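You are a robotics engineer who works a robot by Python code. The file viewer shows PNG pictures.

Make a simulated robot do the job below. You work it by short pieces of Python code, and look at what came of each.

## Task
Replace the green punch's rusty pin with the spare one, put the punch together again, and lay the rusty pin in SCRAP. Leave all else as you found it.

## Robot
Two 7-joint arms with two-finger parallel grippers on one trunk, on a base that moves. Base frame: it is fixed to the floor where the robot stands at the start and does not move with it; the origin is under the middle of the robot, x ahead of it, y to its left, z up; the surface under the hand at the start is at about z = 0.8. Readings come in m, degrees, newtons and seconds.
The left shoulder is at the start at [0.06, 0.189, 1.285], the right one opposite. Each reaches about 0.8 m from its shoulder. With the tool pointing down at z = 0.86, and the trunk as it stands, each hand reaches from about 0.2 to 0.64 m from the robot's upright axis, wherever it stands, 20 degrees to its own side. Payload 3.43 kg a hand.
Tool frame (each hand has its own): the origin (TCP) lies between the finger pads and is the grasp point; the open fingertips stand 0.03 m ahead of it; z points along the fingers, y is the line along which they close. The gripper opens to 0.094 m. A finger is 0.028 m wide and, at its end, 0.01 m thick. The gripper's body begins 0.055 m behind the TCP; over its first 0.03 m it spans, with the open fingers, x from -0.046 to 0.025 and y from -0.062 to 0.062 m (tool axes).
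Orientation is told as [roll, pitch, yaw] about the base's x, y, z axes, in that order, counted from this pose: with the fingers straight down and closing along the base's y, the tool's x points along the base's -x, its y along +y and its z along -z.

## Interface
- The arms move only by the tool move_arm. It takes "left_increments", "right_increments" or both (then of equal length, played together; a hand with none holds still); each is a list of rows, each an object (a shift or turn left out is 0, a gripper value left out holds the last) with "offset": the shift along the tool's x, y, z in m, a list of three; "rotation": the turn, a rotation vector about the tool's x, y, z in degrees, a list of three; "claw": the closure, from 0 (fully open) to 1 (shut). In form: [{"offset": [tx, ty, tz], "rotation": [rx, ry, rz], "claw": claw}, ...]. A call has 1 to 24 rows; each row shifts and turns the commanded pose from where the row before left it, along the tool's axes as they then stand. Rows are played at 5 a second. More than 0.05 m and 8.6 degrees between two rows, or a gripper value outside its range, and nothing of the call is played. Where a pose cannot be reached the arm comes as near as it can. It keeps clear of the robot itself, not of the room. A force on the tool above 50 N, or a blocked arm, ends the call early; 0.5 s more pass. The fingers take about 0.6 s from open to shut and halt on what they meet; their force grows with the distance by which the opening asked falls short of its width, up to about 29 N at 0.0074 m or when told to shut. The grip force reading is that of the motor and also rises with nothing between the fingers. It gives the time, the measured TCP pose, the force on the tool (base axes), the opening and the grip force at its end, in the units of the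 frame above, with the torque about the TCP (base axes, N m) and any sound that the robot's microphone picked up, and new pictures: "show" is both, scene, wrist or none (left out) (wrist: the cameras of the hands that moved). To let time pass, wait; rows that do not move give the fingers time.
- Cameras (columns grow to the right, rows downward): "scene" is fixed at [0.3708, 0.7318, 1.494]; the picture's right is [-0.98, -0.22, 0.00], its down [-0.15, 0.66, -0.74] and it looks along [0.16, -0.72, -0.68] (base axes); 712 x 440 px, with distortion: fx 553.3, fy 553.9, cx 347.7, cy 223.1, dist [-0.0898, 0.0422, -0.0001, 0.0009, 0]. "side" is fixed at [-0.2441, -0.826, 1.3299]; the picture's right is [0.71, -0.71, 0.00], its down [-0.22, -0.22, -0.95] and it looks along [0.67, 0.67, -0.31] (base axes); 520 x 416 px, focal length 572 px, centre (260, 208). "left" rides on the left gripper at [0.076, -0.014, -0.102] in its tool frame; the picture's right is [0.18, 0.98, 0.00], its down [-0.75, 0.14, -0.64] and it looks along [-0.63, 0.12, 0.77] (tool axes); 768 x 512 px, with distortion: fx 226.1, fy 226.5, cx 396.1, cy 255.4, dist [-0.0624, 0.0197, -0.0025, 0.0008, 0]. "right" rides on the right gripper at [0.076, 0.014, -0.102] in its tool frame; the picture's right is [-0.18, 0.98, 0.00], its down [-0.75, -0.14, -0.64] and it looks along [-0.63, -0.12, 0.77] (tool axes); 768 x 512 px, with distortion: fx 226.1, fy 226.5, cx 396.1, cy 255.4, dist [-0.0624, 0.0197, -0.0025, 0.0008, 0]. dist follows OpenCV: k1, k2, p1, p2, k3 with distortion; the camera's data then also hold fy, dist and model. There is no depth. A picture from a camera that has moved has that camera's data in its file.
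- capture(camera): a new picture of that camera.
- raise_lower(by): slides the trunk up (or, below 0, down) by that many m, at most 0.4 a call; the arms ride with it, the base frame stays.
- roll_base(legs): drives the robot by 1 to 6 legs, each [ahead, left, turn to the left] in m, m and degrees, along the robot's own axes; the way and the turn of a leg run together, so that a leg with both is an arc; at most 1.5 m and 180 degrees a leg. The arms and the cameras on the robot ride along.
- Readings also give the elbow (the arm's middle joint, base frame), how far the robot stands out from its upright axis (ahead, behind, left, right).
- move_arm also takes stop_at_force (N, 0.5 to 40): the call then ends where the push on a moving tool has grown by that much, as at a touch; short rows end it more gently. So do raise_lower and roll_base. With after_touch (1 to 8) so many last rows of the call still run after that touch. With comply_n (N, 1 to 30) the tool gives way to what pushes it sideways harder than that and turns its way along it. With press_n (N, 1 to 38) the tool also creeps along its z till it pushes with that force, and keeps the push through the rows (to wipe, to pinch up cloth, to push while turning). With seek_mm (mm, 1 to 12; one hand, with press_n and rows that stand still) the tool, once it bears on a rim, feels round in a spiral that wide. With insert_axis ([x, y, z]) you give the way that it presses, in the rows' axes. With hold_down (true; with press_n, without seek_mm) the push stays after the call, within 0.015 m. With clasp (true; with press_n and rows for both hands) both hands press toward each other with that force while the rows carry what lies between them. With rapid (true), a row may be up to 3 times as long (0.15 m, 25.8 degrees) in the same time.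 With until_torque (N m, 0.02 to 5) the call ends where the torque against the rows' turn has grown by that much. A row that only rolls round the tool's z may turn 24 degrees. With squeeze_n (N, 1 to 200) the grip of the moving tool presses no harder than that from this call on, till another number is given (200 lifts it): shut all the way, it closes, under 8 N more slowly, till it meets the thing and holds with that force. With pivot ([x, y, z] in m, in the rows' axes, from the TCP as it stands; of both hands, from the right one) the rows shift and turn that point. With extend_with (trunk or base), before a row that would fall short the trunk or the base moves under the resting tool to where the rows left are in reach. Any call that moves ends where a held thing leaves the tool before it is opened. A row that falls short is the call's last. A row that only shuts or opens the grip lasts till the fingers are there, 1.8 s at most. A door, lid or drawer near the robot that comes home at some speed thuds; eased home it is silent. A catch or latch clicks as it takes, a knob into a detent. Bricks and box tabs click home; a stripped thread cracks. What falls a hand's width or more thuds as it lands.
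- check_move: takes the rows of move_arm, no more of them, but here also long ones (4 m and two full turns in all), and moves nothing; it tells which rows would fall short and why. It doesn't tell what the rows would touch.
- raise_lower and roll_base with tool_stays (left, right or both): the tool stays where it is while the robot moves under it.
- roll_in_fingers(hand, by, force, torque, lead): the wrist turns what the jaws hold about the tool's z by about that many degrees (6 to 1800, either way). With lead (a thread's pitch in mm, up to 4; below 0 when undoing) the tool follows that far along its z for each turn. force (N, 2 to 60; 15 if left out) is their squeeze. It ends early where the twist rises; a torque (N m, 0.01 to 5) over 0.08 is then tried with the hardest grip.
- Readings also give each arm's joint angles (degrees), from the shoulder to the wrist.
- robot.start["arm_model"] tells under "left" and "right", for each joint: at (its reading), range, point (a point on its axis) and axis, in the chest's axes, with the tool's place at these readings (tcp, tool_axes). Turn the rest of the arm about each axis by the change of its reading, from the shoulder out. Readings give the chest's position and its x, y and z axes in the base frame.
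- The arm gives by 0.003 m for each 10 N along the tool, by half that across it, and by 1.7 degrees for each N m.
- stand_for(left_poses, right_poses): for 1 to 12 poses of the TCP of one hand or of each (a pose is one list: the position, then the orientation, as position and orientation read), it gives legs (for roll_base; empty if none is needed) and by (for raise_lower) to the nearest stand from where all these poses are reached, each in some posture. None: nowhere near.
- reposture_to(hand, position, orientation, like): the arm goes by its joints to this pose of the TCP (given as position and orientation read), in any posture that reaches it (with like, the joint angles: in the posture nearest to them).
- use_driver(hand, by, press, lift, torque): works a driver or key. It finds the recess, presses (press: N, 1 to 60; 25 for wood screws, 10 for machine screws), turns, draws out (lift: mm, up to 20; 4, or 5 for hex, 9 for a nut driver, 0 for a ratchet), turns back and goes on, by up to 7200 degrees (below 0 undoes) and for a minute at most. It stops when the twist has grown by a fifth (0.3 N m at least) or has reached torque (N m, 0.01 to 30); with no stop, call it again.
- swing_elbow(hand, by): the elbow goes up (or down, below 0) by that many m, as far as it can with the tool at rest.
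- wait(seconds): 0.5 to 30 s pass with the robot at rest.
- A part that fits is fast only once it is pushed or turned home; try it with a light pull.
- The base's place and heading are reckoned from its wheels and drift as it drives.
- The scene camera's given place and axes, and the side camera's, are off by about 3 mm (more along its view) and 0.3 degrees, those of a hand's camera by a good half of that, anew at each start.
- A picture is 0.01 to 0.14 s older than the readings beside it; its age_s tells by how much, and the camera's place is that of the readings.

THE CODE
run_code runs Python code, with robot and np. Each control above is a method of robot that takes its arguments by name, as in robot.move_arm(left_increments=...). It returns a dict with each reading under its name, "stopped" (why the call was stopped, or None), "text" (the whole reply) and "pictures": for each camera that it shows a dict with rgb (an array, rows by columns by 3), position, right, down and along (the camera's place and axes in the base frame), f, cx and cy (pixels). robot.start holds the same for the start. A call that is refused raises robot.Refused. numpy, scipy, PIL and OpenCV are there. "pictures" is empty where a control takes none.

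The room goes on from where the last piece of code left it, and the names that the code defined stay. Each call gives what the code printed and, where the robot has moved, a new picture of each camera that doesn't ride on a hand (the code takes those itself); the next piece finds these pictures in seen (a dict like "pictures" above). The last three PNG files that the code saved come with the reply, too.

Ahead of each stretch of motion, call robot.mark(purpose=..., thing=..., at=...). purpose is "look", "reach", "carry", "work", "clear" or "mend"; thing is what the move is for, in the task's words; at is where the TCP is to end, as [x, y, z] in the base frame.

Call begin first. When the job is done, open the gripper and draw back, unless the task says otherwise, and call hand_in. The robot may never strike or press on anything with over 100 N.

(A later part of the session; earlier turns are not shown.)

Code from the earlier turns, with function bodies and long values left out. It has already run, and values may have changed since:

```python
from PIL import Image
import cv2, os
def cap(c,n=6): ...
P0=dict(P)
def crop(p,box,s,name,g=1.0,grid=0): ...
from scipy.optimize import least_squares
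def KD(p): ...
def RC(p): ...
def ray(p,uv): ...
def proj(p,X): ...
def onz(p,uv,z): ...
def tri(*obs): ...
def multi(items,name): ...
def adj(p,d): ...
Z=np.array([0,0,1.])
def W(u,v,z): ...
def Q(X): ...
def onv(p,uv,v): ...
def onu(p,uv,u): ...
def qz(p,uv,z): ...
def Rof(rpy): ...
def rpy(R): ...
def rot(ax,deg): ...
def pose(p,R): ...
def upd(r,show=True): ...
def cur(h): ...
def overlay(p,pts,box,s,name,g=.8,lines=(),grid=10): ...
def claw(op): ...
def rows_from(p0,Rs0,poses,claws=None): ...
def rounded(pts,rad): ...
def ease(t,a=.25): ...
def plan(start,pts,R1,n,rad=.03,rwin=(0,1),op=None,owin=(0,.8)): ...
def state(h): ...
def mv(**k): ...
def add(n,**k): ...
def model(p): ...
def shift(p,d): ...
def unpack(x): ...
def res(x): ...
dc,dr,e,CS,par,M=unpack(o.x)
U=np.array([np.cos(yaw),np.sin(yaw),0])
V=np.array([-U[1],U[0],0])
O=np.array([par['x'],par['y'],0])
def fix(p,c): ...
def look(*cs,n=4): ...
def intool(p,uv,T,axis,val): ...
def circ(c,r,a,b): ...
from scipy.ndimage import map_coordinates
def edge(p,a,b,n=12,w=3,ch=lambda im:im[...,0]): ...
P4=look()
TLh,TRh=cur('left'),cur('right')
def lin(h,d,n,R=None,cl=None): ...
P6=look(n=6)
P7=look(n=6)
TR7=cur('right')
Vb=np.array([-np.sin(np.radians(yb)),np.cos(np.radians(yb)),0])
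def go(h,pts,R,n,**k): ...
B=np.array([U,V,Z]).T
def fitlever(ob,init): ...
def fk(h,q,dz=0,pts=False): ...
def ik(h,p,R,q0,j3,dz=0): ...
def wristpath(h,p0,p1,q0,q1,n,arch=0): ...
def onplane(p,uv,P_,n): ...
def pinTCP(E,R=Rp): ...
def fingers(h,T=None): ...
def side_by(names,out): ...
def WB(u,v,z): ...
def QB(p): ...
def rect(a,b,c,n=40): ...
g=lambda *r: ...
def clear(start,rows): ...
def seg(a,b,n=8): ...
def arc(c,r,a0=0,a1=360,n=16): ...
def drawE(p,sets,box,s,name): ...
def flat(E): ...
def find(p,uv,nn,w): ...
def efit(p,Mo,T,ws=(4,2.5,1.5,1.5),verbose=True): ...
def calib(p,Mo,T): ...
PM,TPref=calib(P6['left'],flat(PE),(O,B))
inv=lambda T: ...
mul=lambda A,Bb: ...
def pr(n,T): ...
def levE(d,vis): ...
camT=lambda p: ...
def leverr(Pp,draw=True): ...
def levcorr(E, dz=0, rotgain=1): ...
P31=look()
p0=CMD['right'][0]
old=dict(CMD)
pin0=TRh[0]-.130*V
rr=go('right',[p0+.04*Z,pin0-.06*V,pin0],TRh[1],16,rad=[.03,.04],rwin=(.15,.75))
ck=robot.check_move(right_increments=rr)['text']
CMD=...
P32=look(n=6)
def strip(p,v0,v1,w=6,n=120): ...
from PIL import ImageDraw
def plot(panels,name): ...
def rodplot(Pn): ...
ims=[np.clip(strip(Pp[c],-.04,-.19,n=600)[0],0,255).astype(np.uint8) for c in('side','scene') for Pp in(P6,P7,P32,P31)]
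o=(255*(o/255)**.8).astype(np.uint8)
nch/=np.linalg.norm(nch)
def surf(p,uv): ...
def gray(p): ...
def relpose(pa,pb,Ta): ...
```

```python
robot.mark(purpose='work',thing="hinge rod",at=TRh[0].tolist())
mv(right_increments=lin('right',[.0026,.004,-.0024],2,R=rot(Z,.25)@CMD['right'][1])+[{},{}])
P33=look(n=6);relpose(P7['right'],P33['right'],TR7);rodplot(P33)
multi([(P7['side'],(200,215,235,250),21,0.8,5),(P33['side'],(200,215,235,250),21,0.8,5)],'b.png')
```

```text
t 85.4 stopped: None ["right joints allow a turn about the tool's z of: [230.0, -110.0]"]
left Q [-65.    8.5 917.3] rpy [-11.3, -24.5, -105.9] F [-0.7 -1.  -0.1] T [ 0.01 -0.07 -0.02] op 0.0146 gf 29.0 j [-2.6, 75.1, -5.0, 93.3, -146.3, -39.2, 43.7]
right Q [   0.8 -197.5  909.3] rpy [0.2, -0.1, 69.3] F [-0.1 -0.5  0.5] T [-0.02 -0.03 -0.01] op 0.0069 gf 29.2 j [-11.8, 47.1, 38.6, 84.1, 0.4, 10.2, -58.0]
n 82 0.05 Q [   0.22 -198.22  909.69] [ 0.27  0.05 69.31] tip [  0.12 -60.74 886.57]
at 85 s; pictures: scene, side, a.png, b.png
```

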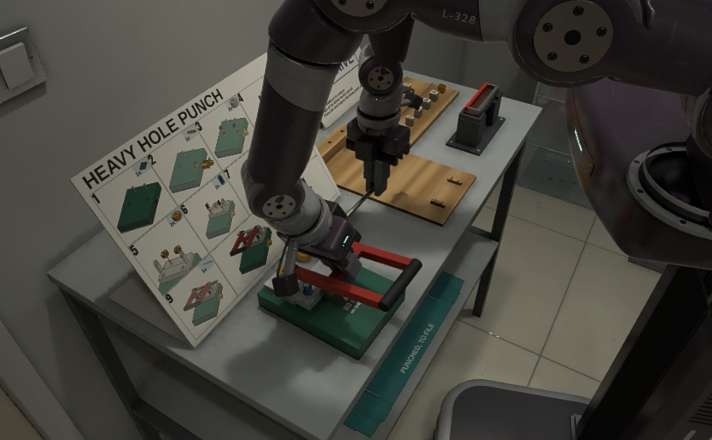

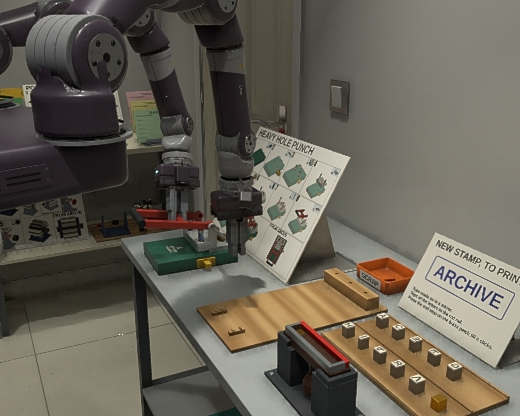

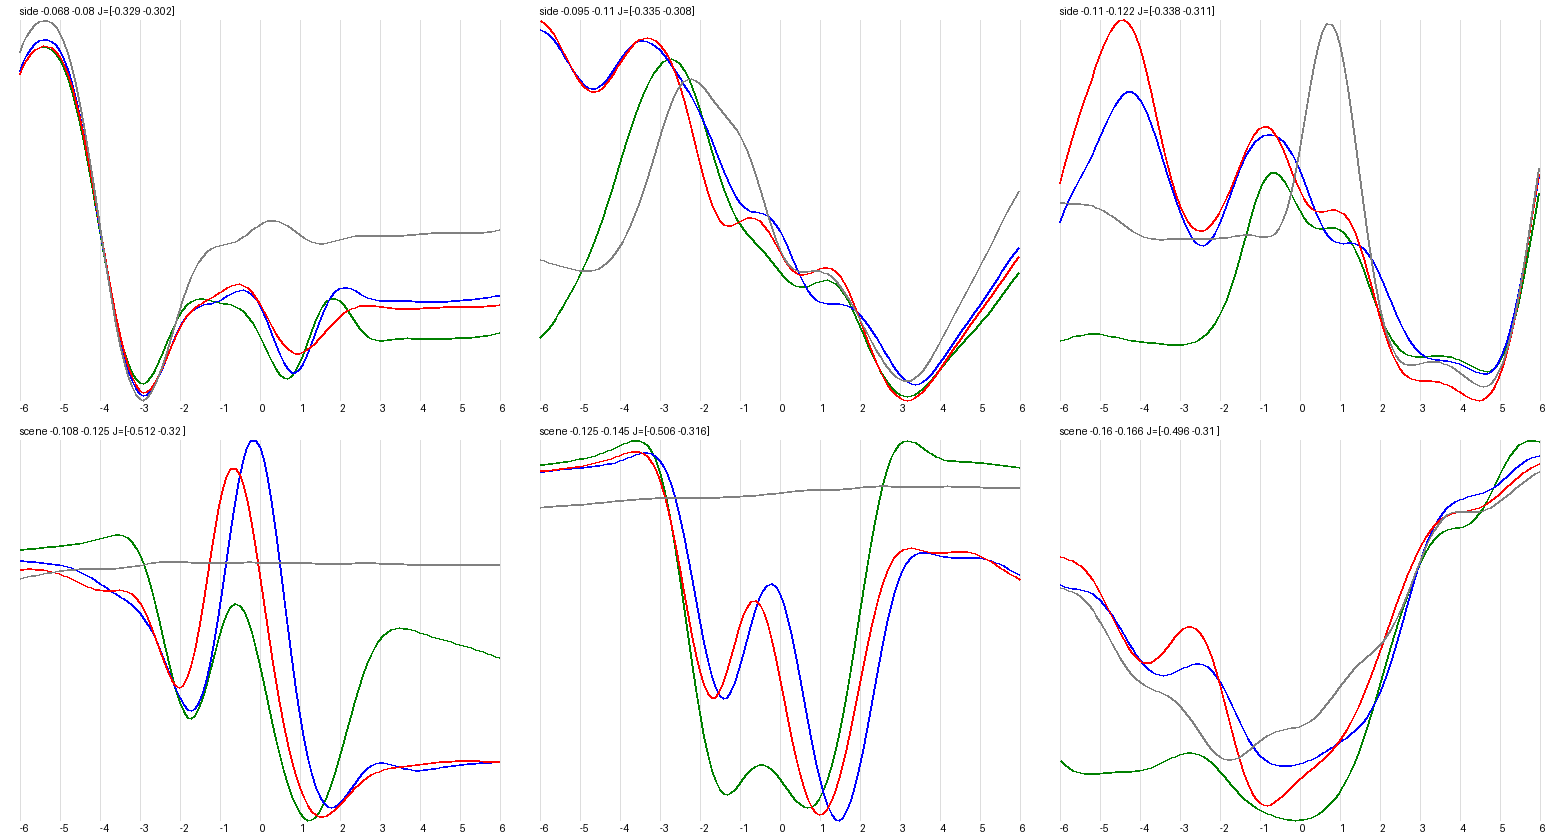

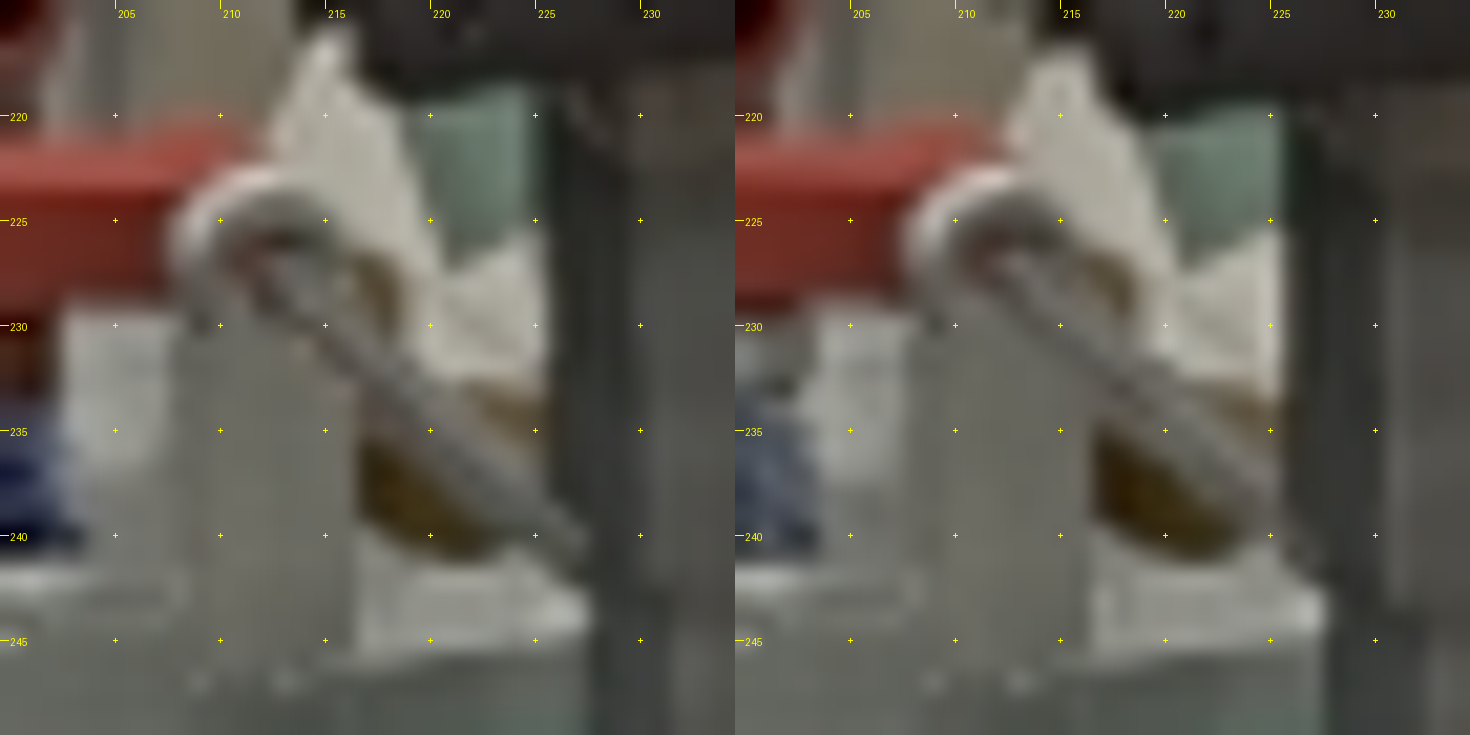

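```python
mv(right_increments=lin('right',[0,.016,0],7)+lin('right',[0,.028,0],6),stop_at_force=8)
P34=look(n=4);E=leverr(P34,False)
crop(P34['left'],(420,160,600,300),8,'b.png',.7,10)
```

```text
t 88.5 stopped: None ["right joints allow a turn about the tool's z of: [220.0, -120.0]"]
left Q [-65.1   8.7 917.4] rpy [-11.6, -24.3, -105.6] F [-0.3  1.4 -0.4] T [0.1  0.03 0.09] op 0.0146 gf 28.8 j [-2.6, 75.1, -5.1, 93.3, -146.5, -39.2, 44.2]
right Q [  -0.1 -155.1  908.5] rpy [0.3, 0.2, 69.4] F [-0.1 -3.2 -1.8] T [-0.11  0.01  0.04] op 0.0069 gf 29.2 j [-17.3, 50.2, 35.6, 79.6, -0.2, 14.8, -51.9]
slip [-0.    0.07 -0.03] [ 0.06 -0.01  0.07]
n 78 / 81 med 0.09 {np.str_('blt'): -0.1, np.str_('bf'): -0.0, np.str_('bb'): 0.0, np.str_('hole'): -0.1, np.str_('earb'): -0.0, np.str_('earRb'): 0.1, np.str_('earRf'): -0.0, np.str_('hb'): 0.2, np.str_('hf'): -0.0, np.str_('ht'): 0.1}
lever in punch [ -0.12   0.32 887.76] [ 0.25 10.87  0.07]
want [ -0.1   -0.3  887.75] [ 0.25 10.7  -0.2 ]
at 89 s; pictures: scene, side, b.png
```

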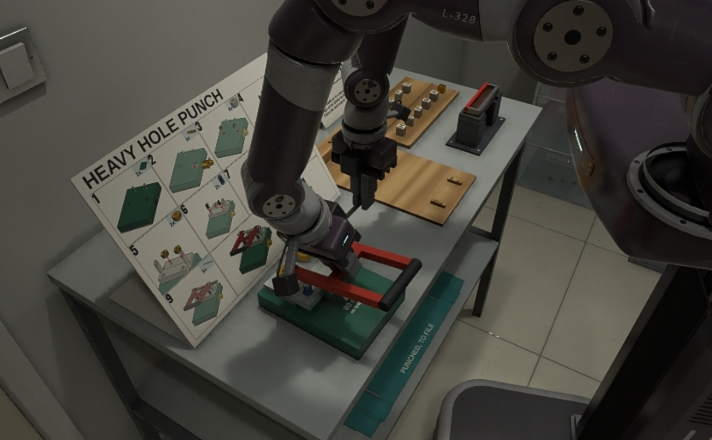

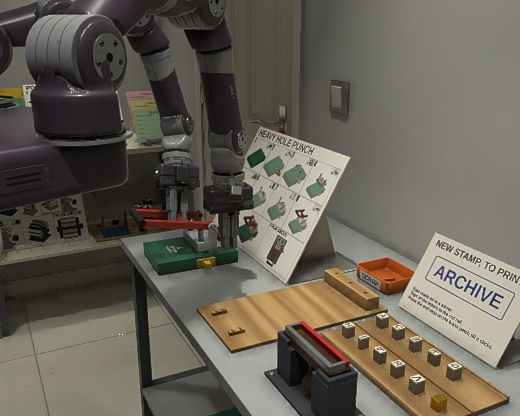

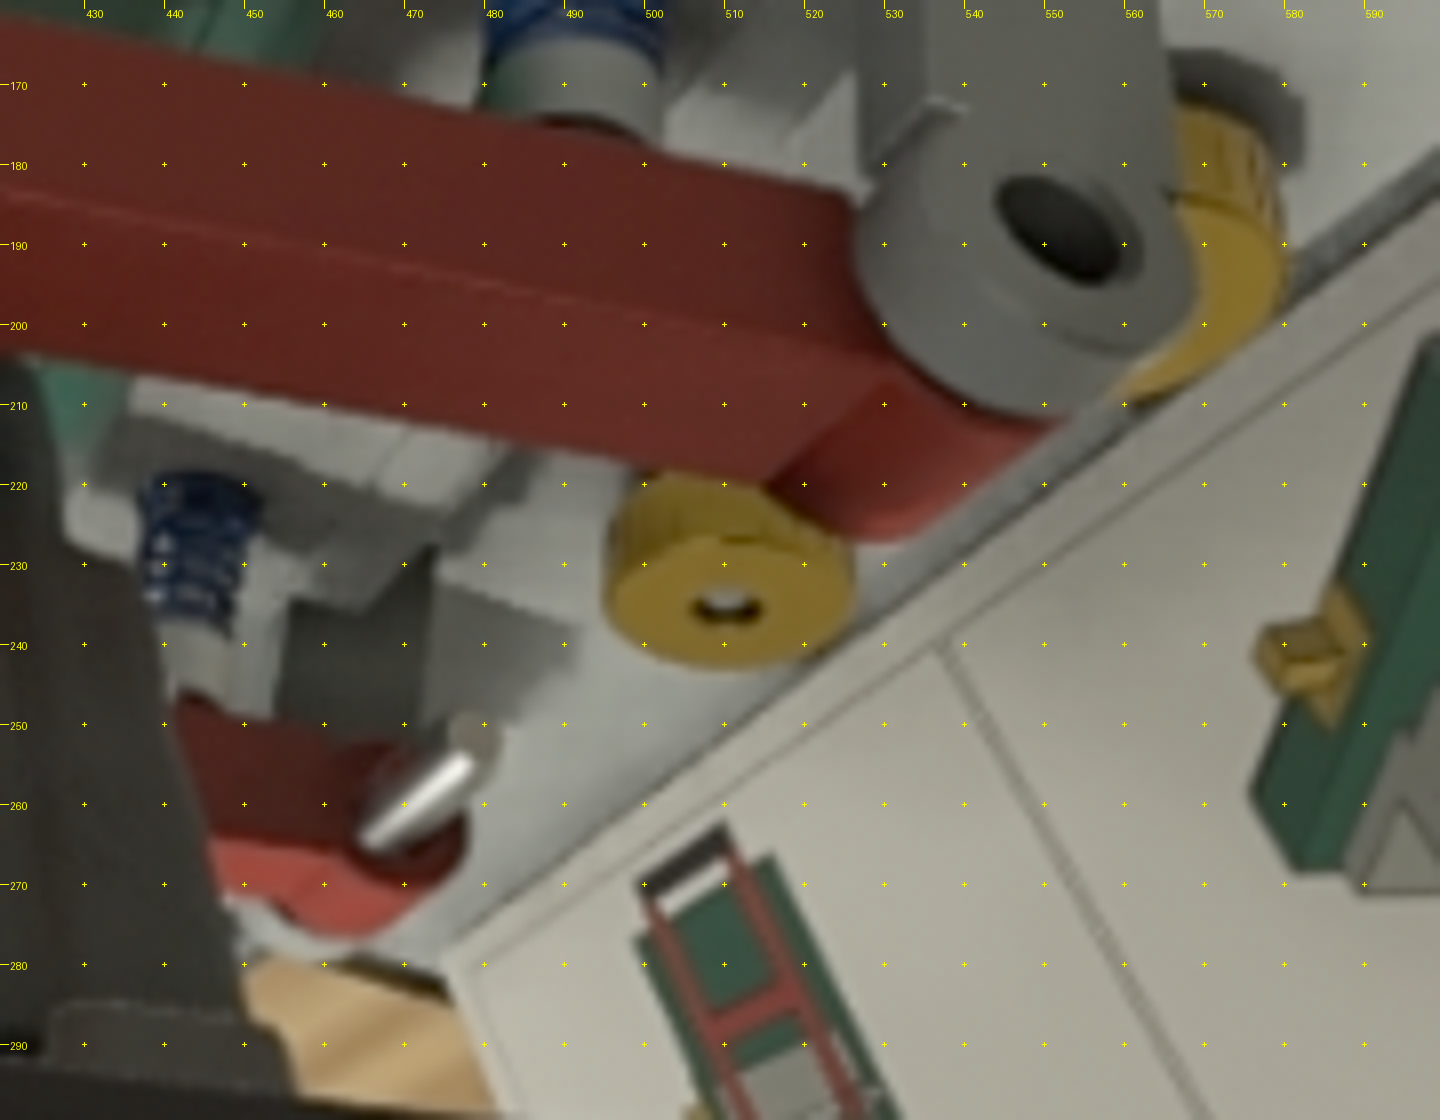

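```python
old=dict(CMD)
rr=lin('right',[0,.044,-.0003],9)+lin('right',[0,.034,0],12)
ck=robot.check_move(right_increments=rr+[{'offset':[-.006,0,0]}])['text'];print(ck)
if 'every row' in ck: mv(right_increments=rr,stop_at_force=8)
else: CMD=old
P35=look(n=4);E=leverr(P35,False)
crop(P35['left'],(420,150,600,290),8,'b.png',.7,10)
crop(P35['right'],(320,150,520,310),7,'a.png',.7,10)
```

```text
every row is in reach
t 93.2 stopped: None ["right joints allow a turn about the tool's z of: [210.0, -120.0]"]
left Q [-65.    9.  917.4] rpy [-11.6, -24.4, -105.6] F [ 2.1  2.5 -0.6] T [0.13 0.06 0.05] op 0.0146 gf 28.8 j [-2.6, 75.1, -5.1, 93.2, -146.6, -39.3, 44.3]
right Q [ -0.7 -75.8 909.1] rpy [0.2, 0.2, 69.4] F [-0.6 -4.4  3.7] T [-0.12  0.02  0.06] op 0.0069 gf 28.6 j [-25.4, 57.9, 29.0, 69.1, -0.1, 24.2, -43.9]
slip [ 0.04  0.02 -0.09] [ 0.09  0.1  -0.02]
n 69 / 81 med 0.11 {np.str_('blt'): -0.1, np.str_('bf'): -0.0, np.str_('bb'): -0.0, np.str_('hole'): 0.3, np.str_('earb'): 0.0, np.str_('earRb'): 0.0, np.str_('earRf'): 9.0, np.str_('hb'): 0.1, np.str_('hf'): 0.0, np.str_('ht'): 0.1}
lever in punch [  0.1    0.45 887.64] [ 0.28 10.96  0.05]
want [ -0.1   -0.3  887.75] [ 0.25 10.7  -0.2 ]
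at 93 s; pictures: scene, side, b.png, a.png
```

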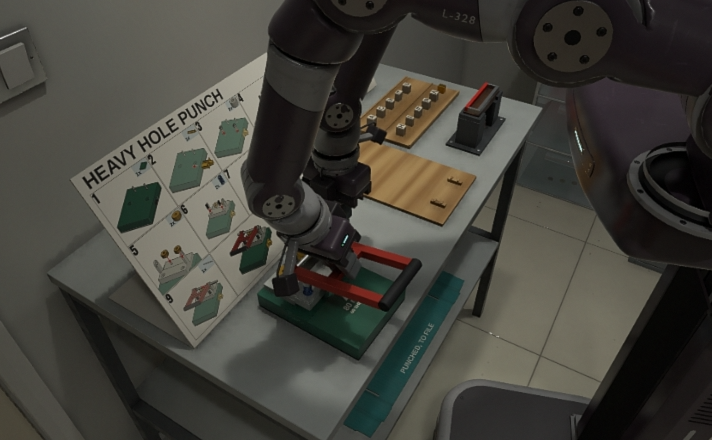

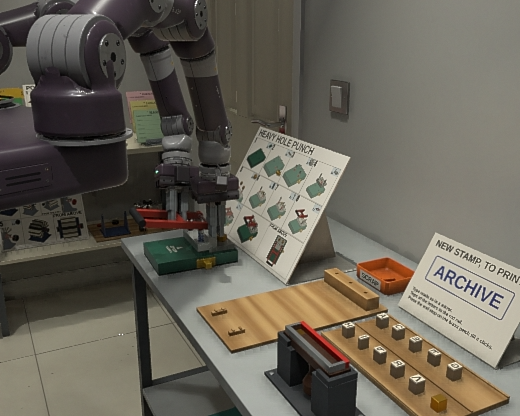

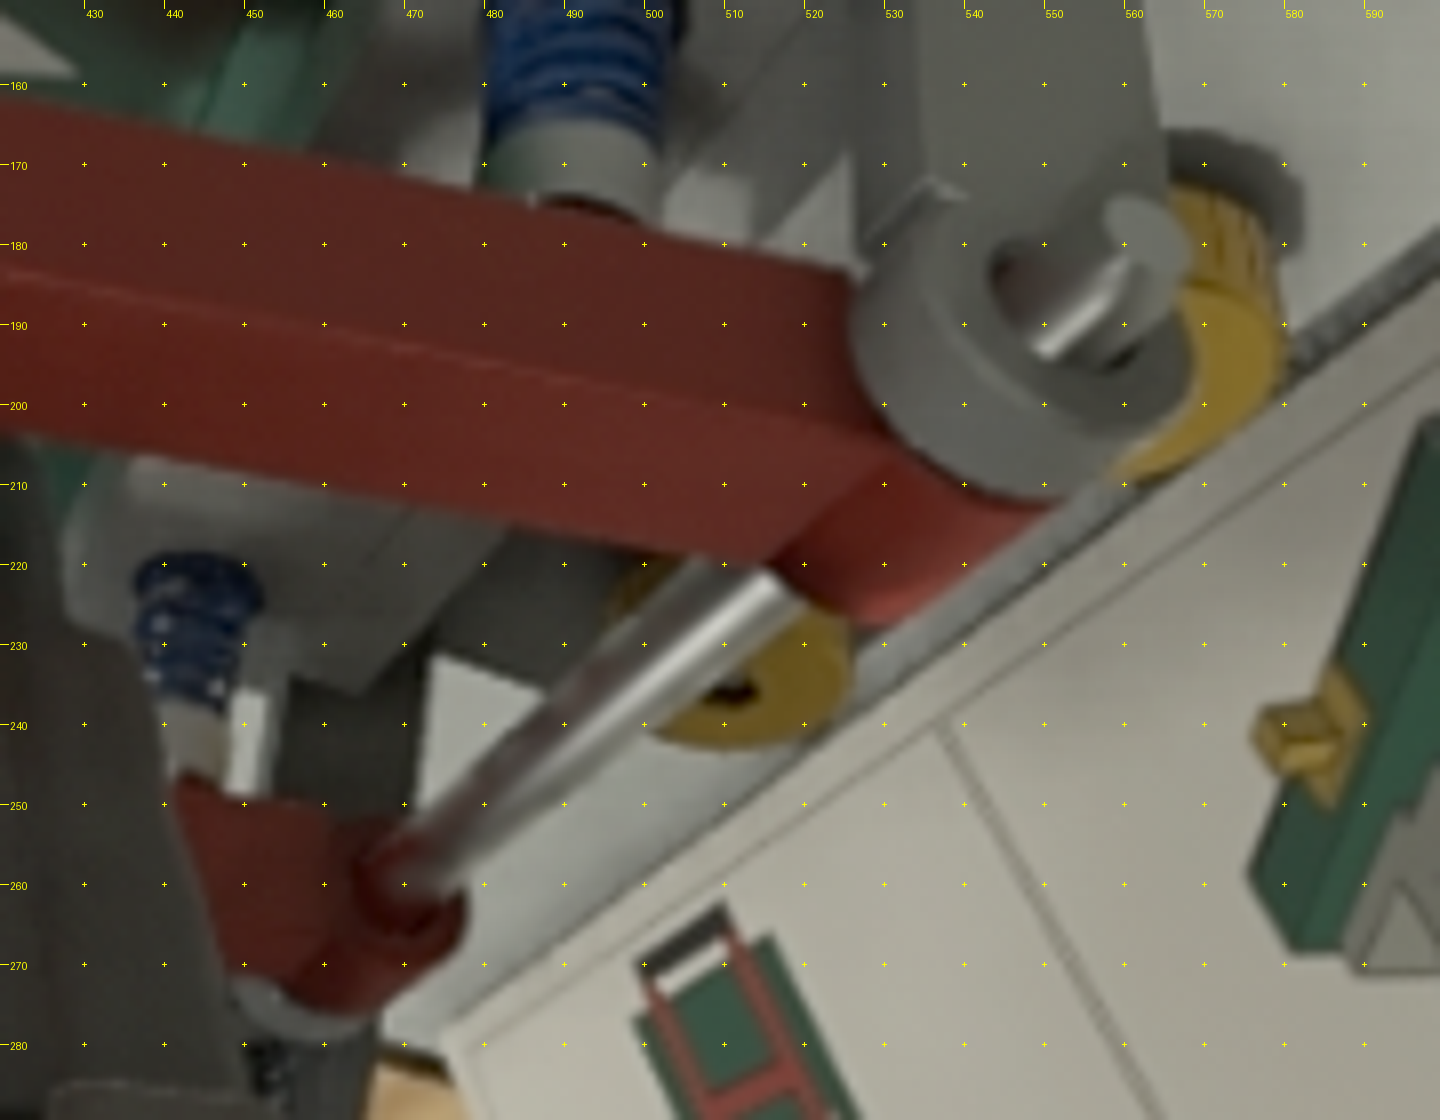

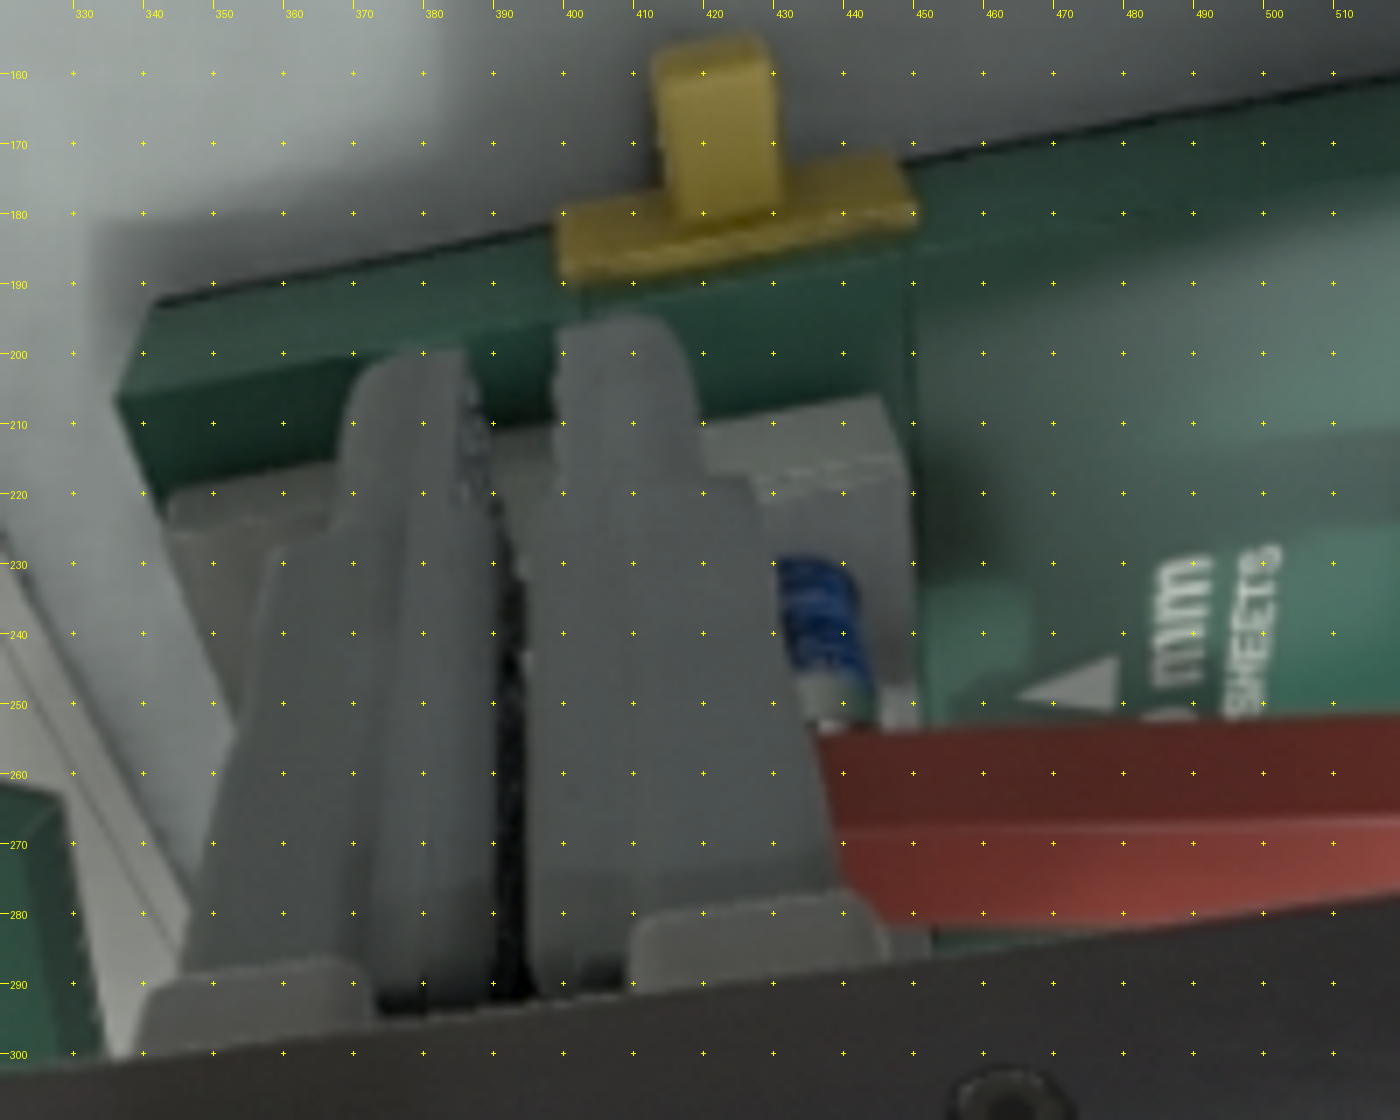

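```python
def tipv(Pp,uv):
    p=Pp['left'];b,_=efit(p,PM,(O,B),ws=(5,3,2,1.5),verbose=False);vs=np.arange(.05,.075,.00005);d=np.linalg.norm(proj(p,[b[0]+b[1]@[0,v,.8875] for v in vs])-uv,axis=1);return vs[d.argmin()],d.min()
v0,v1=tipv(P4,(572,168.5)),tipv(P35,(562.8,179.3));print(v0,v1)
mv(right_increments=lin('right',[0,v0[0]-v1[0],.0007],4)+[{},{}],stop_at_force=12)
P36=look(n=6);E=leverr(P36,False)
multi([(P4['left'],(520,150,590,220),11,0.7,5),(P36['left'],(520,150,590,220),11,0.7,5)],'b.png')
multi([(P4['right'],(360,160,470,280),7,0.7,10),(P36['right'],(360,160,470,280),7,0.7,10)],'a.png')
```

```text
(np.float64(0.06790000000000052), np.float64(0.02293416985453436)) (np.float64(0.06185000000000034), np.float64(0.9399380556488199))
t 94.6 stopped: None ["right joints allow a turn about the tool's z of: [210.0, -120.0]"]
left Q [-65.    9.  917.4] rpy [-11.5, -24.3, -105.7] F [ 1.1  1.7 -0.5] T [0.09 0.04 0.06] op 0.0146 gf 28.9 j [-2.6, 75.1, -5.1, 93.3, -146.5, -39.3, 44.2]
right Q [ -0.7 -70.  908.5] rpy [0.2, 0.2, 69.4] F [-0.  -4.4 -2.3] T [-0.13 -0.   -0.02] op 0.0069 gf 28.8 j [-26.0, 58.5, 28.5, 68.3, -0.1, 25.0, -43.3]
slip [ 0.04  0.06 -0.06] [0.1  0.06 0.02]
n 70 / 81 med 0.1 {np.str_('blt'): -0.1, np.str_('bf'): -0.0, np.str_('bb'): 0.1, np.str_('hole'): 0.2, np.str_('earb'): 0.0, np.str_('earRb'): 0.0, np.str_('earRf'): 9.0, np.str_('hb'): 0.1, np.str_('hf'): -0.0, np.str_('ht'): 0.1}
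lever in punch [  0.01   0.49 887.77] [ 0.09 10.85  0.01]
want [ -0.1   -0.3  887.75] [ 0.25 10.7  -0.2 ]
at 95 s; pictures: scene, side, b.png, a.png
```

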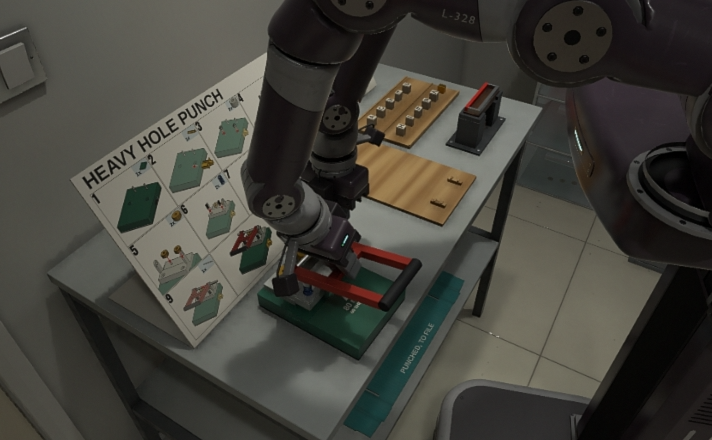

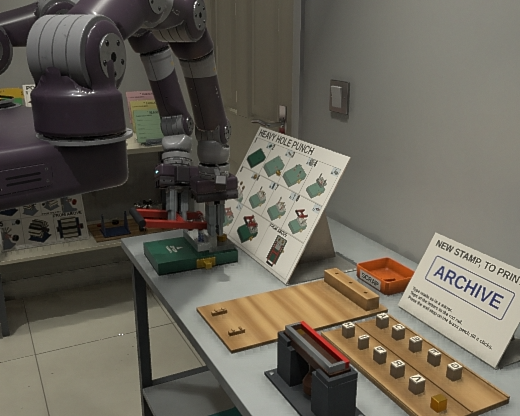

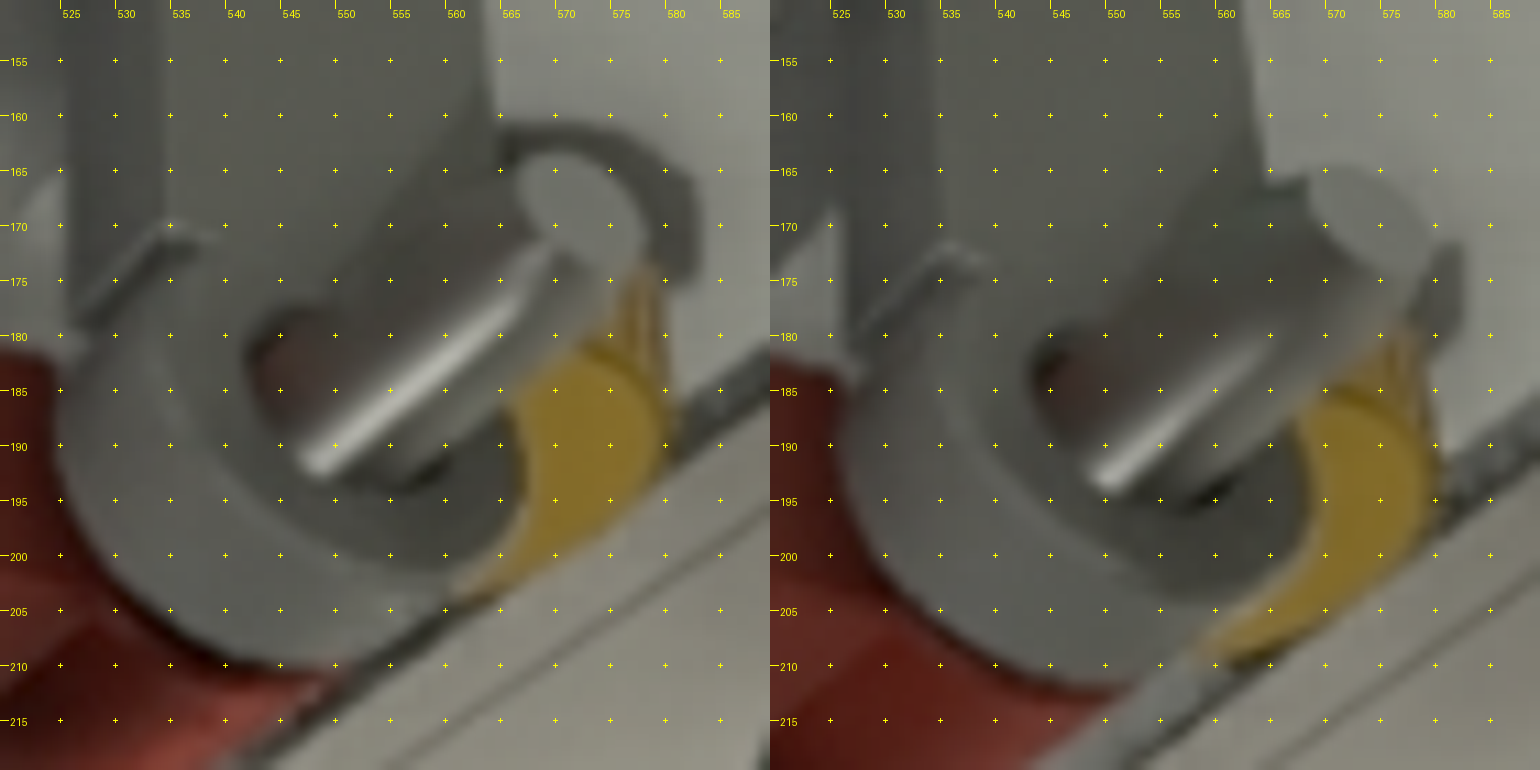

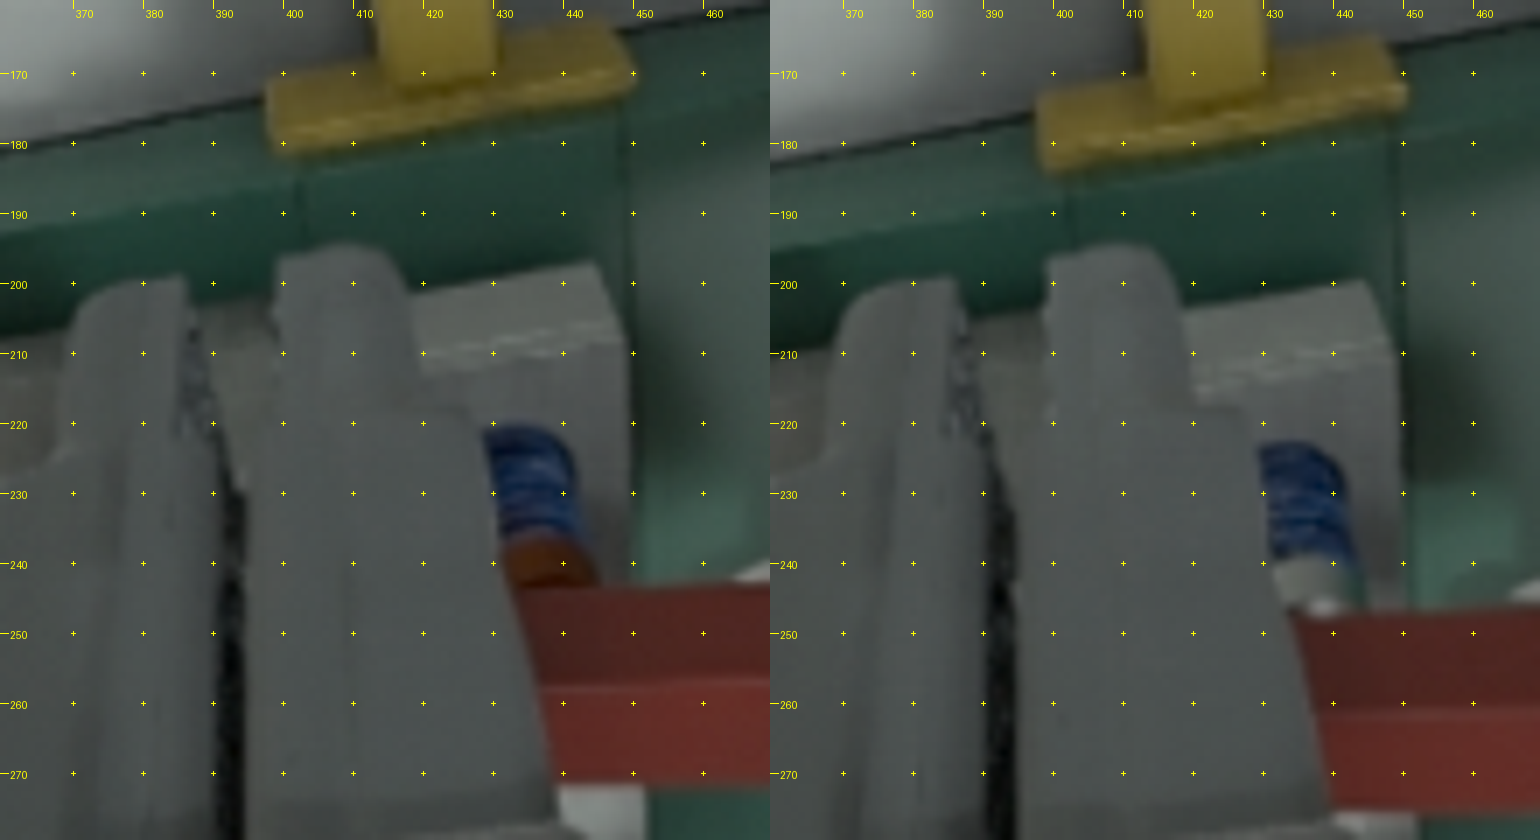

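```python
print(tipv(P36,(574,169.7)))
mv(right_increments=lin('right',[0,-.0012,-.0002],2)+[{},{}])
P37=look(n=6);E=leverr(P37,False)
multi([(P36['left'],(520,150,590,220),11,0.7,5),(P37['left'],(520,150,590,220),11,0.7,5)],'b.png')
```

```text
(np.float64(0.06780000000000051), np.float64(0.8710924306781704))
t 95.5 stopped: None ["right joints allow a turn about the tool's z of: [210.0, -120.0]"]
left Q [-65.    9.  917.3] rpy [-11.4, -24.3, -105.7] F [ 1.1 -0.2 -0.5] T [0.12 0.   0.08] op 0.0146 gf 29.4 j [-2.7, 75.1, -5.1, 93.3, -146.5, -39.2, 44.1]
right Q [ -1.2 -70.8 908.5] rpy [0.1, 0.1, 69.3] F [ 0.5 -1.4 -1.4] T [-0.08  0.03  0.02] op 0.0069 gf 29.1 j [-26.0, 58.5, 28.5, 68.3, -0.1, 24.8, -43.3]
slip [ 0.04  0.09 -0.02] [0.09 0.05 0.04]
n 71 / 81 med 0.12 {np.str_('blt'): -0.1, np.str_('bf'): -0.0, np.str_('bb'): 0.0, np.str_('hole'): 0.0, np.str_('earb'): 0.0, np.str_('earRb'): -0.0, np.str_('earRf'): 9.0, np.str_('hb'): 0.2, np.str_('hf'): -0.0, np.str_('ht'): 0.1}
lever in punch [ -0.     0.55 887.82] [ 0.03 10.82 -0.04]
want [ -0.1   -0.3  887.75] [ 0.25 10.7  -0.2 ]
at 96 s; pictures: scene, side, b.png
```

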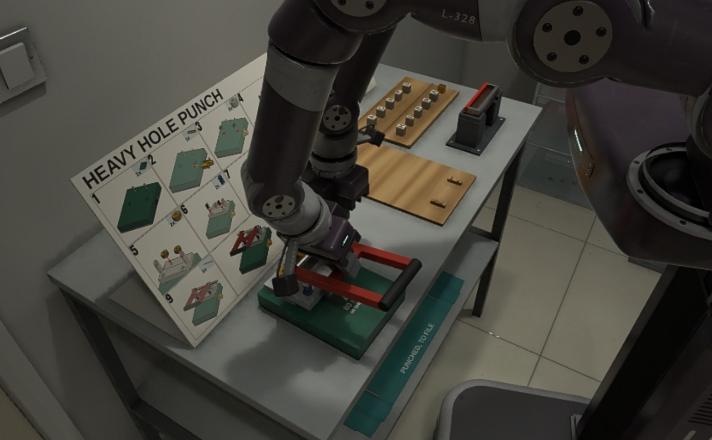

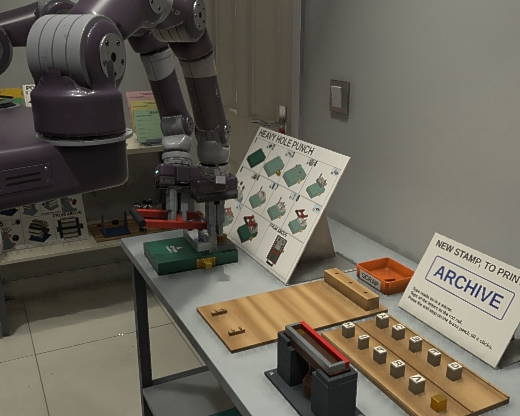

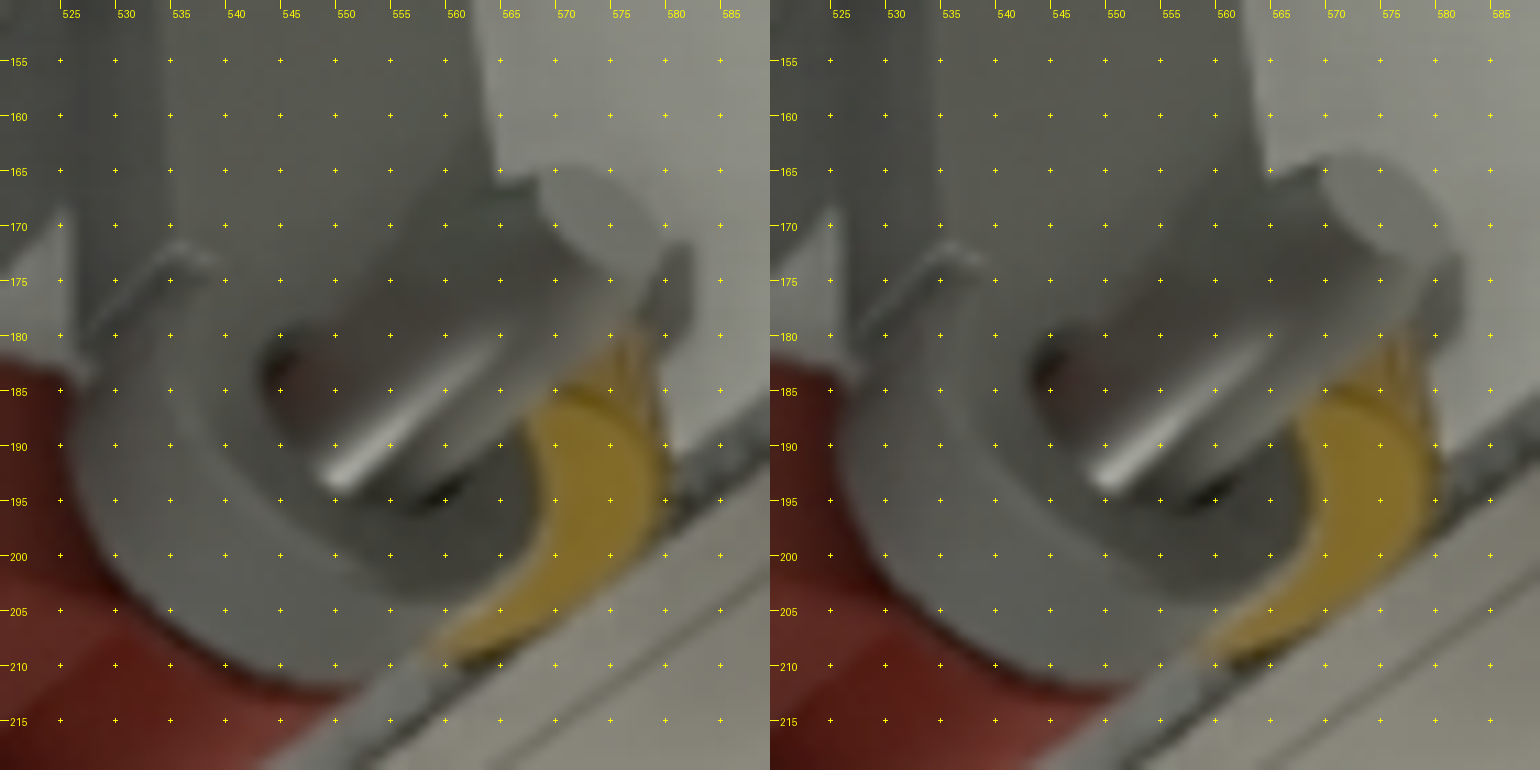

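```python
mv(right_increments=lin('right',[0,-.0012,0],2)+[{},{}])
P38=look(n=6);E=leverr(P38,False)
multi([(P37['left'],(520,150,590,220),11,0.7,5),(P38['left'],(520,150,590,220),11,0.7,5)],'b.png')
```

```text
t 96.4 stopped: None ["right joints allow a turn about the tool's z of: [210.0, -120.0]"]
left Q [-65.    9.1 917.3] rpy [-11.4, -24.3, -105.8] F [ 1.6 -0.3 -0.2] T [ 0.12 -0.04  0.  ] op 0.0146 gf 28.7 j [-2.7, 75.0, -5.1, 93.3, -146.4, -39.2, 44.0]
right Q [ -1.2 -70.8 908.5] rpy [0.2, 0.0, 69.3] F [-2.4  2.3 -3. ] T [-0.05  0.01  0.03] op 0.0069 gf 28.7 j [-25.9, 58.4, 28.6, 68.4, 0.2, 24.7, -43.7]
slip [ 0.04  0.04 -0.11] [0.07 0.08 0.03]
n 71 / 81 med 0.09 {np.str_('blt'): -0.1, np.str_('bf'): 0.0, np.str_('bb'): 0.0, np.str_('hole'): 0.0, np.str_('earb'): -0.1, np.str_('earRb'): -0.0, np.str_('earRf'): 9.0, np.str_('hb'): 0.1, np.str_('hf'): -0.0, np.str_('ht'): 0.1}
lever in punch [ -0.03   0.55 887.89] [ 0.01 10.77 -0.13]
want [ -0.1   -0.3  887.75] [ 0.25 10.7  -0.2 ]
at 96 s; pictures: scene, side, b.png
```

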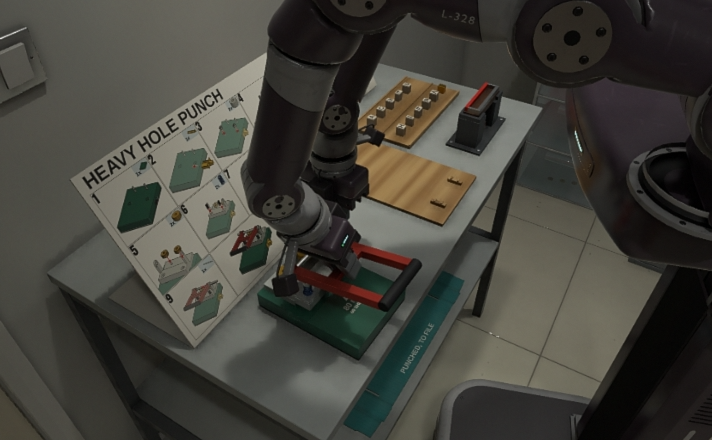

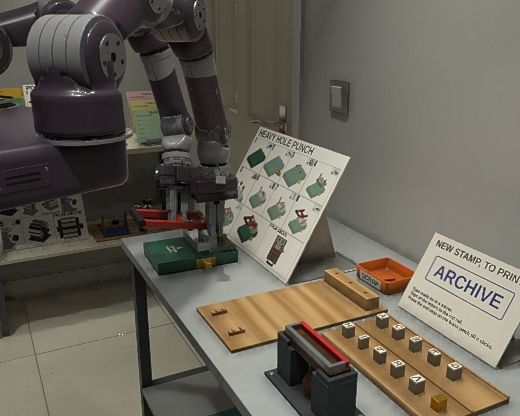

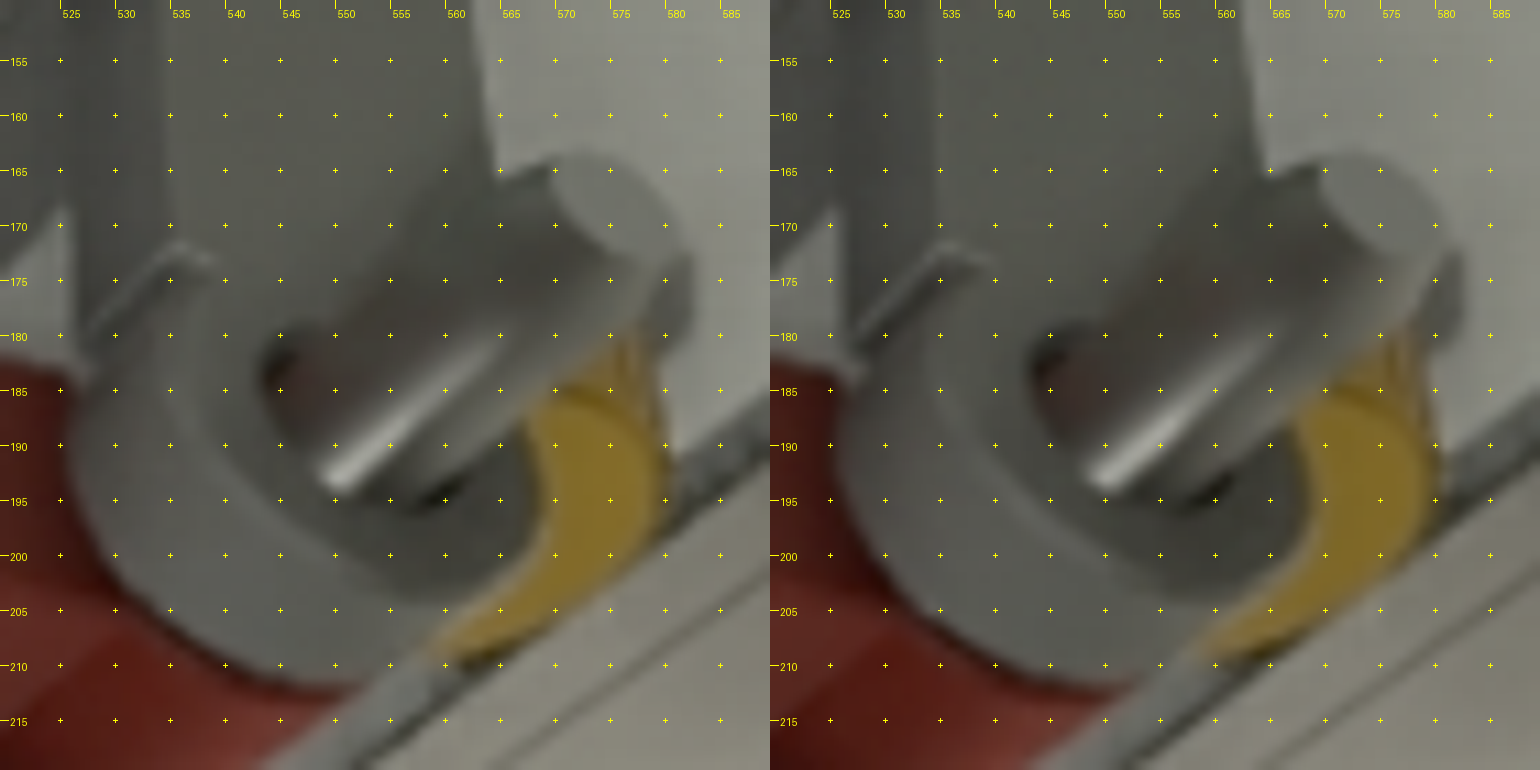

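```python
pl,Rl=CMD['left'];prr,Rr=CMD['right'];old=dict(CMD)
endL=pl-.15*Rl[:,2]-.05*U+.03*V;endR=prr+.12*Z-.09*V-.05*U
rl=go('left',[pl-.06*Rl[:,2],endL],Rl,10,op=(.032,.094),owin=(.3,1))
rr=go('right',[prr+.04*Z-.02*V,endR],Rr,10,op=(.024,.094),owin=(.3,1))
ck=robot.check_move(left_increments=rl,right_increments=rr)['text'];print(ck)
if 'every row' in ck:
    robot.mark(purpose='clear',thing="green punch",at=endR.tolist())
    mv(left_increments=[{'claw':claw(.032)},{}]+rl,right_increments=[{'claw':claw(.024)},{}]+rr)
else: CMD=old
PF=look(n=6)
multi([(P0['side'],(125,195,245,285),6.5,0.8,0),(PF['side'],(125,195,245,285),6.5,0.8,0)],'a.png')
crop(PF['left'],(330,100,560,260),6,'b.png',.7)
multi([(PF['right'],(0,60,520,310),2.2,0.7,0),(PF['side'],(320,245,420,305),5,0.8,0)],'c.png')
```

```text
max step 0.0226 0.0
max step 0.0215 0.0
every row is in reach
t 100.0 stopped: None ["left joints allow a turn about the tool's z of: [210.0, -120.0]", "right joints allow a turn about the tool's z of: [220.0, -120.0]"]
left Q [ -89.6  100.1 1051.1] rpy [-11.4, -24.3, -105.9] F [ 0.4  0.1 -0.2] T [-0.01 -0.01 -0.01] op 0.0922 gf 0.0 j [9.8, 57.0, -8.0, 101.4, -159.4, -52.7, 46.0]
right Q [ -50.9 -161.2 1029.1] rpy [0.1, -0.2, 69.3] F [-0.7 -0.2  0. ] T [0.01 0.04 0.04] op 0.0918 gf 0.1 j [-21.5, 24.4, 36.9, 100.2, 0.3, 18.4, -48.2]
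at 100 s; pictures: scene, side, a.png, b.png, c.png
```

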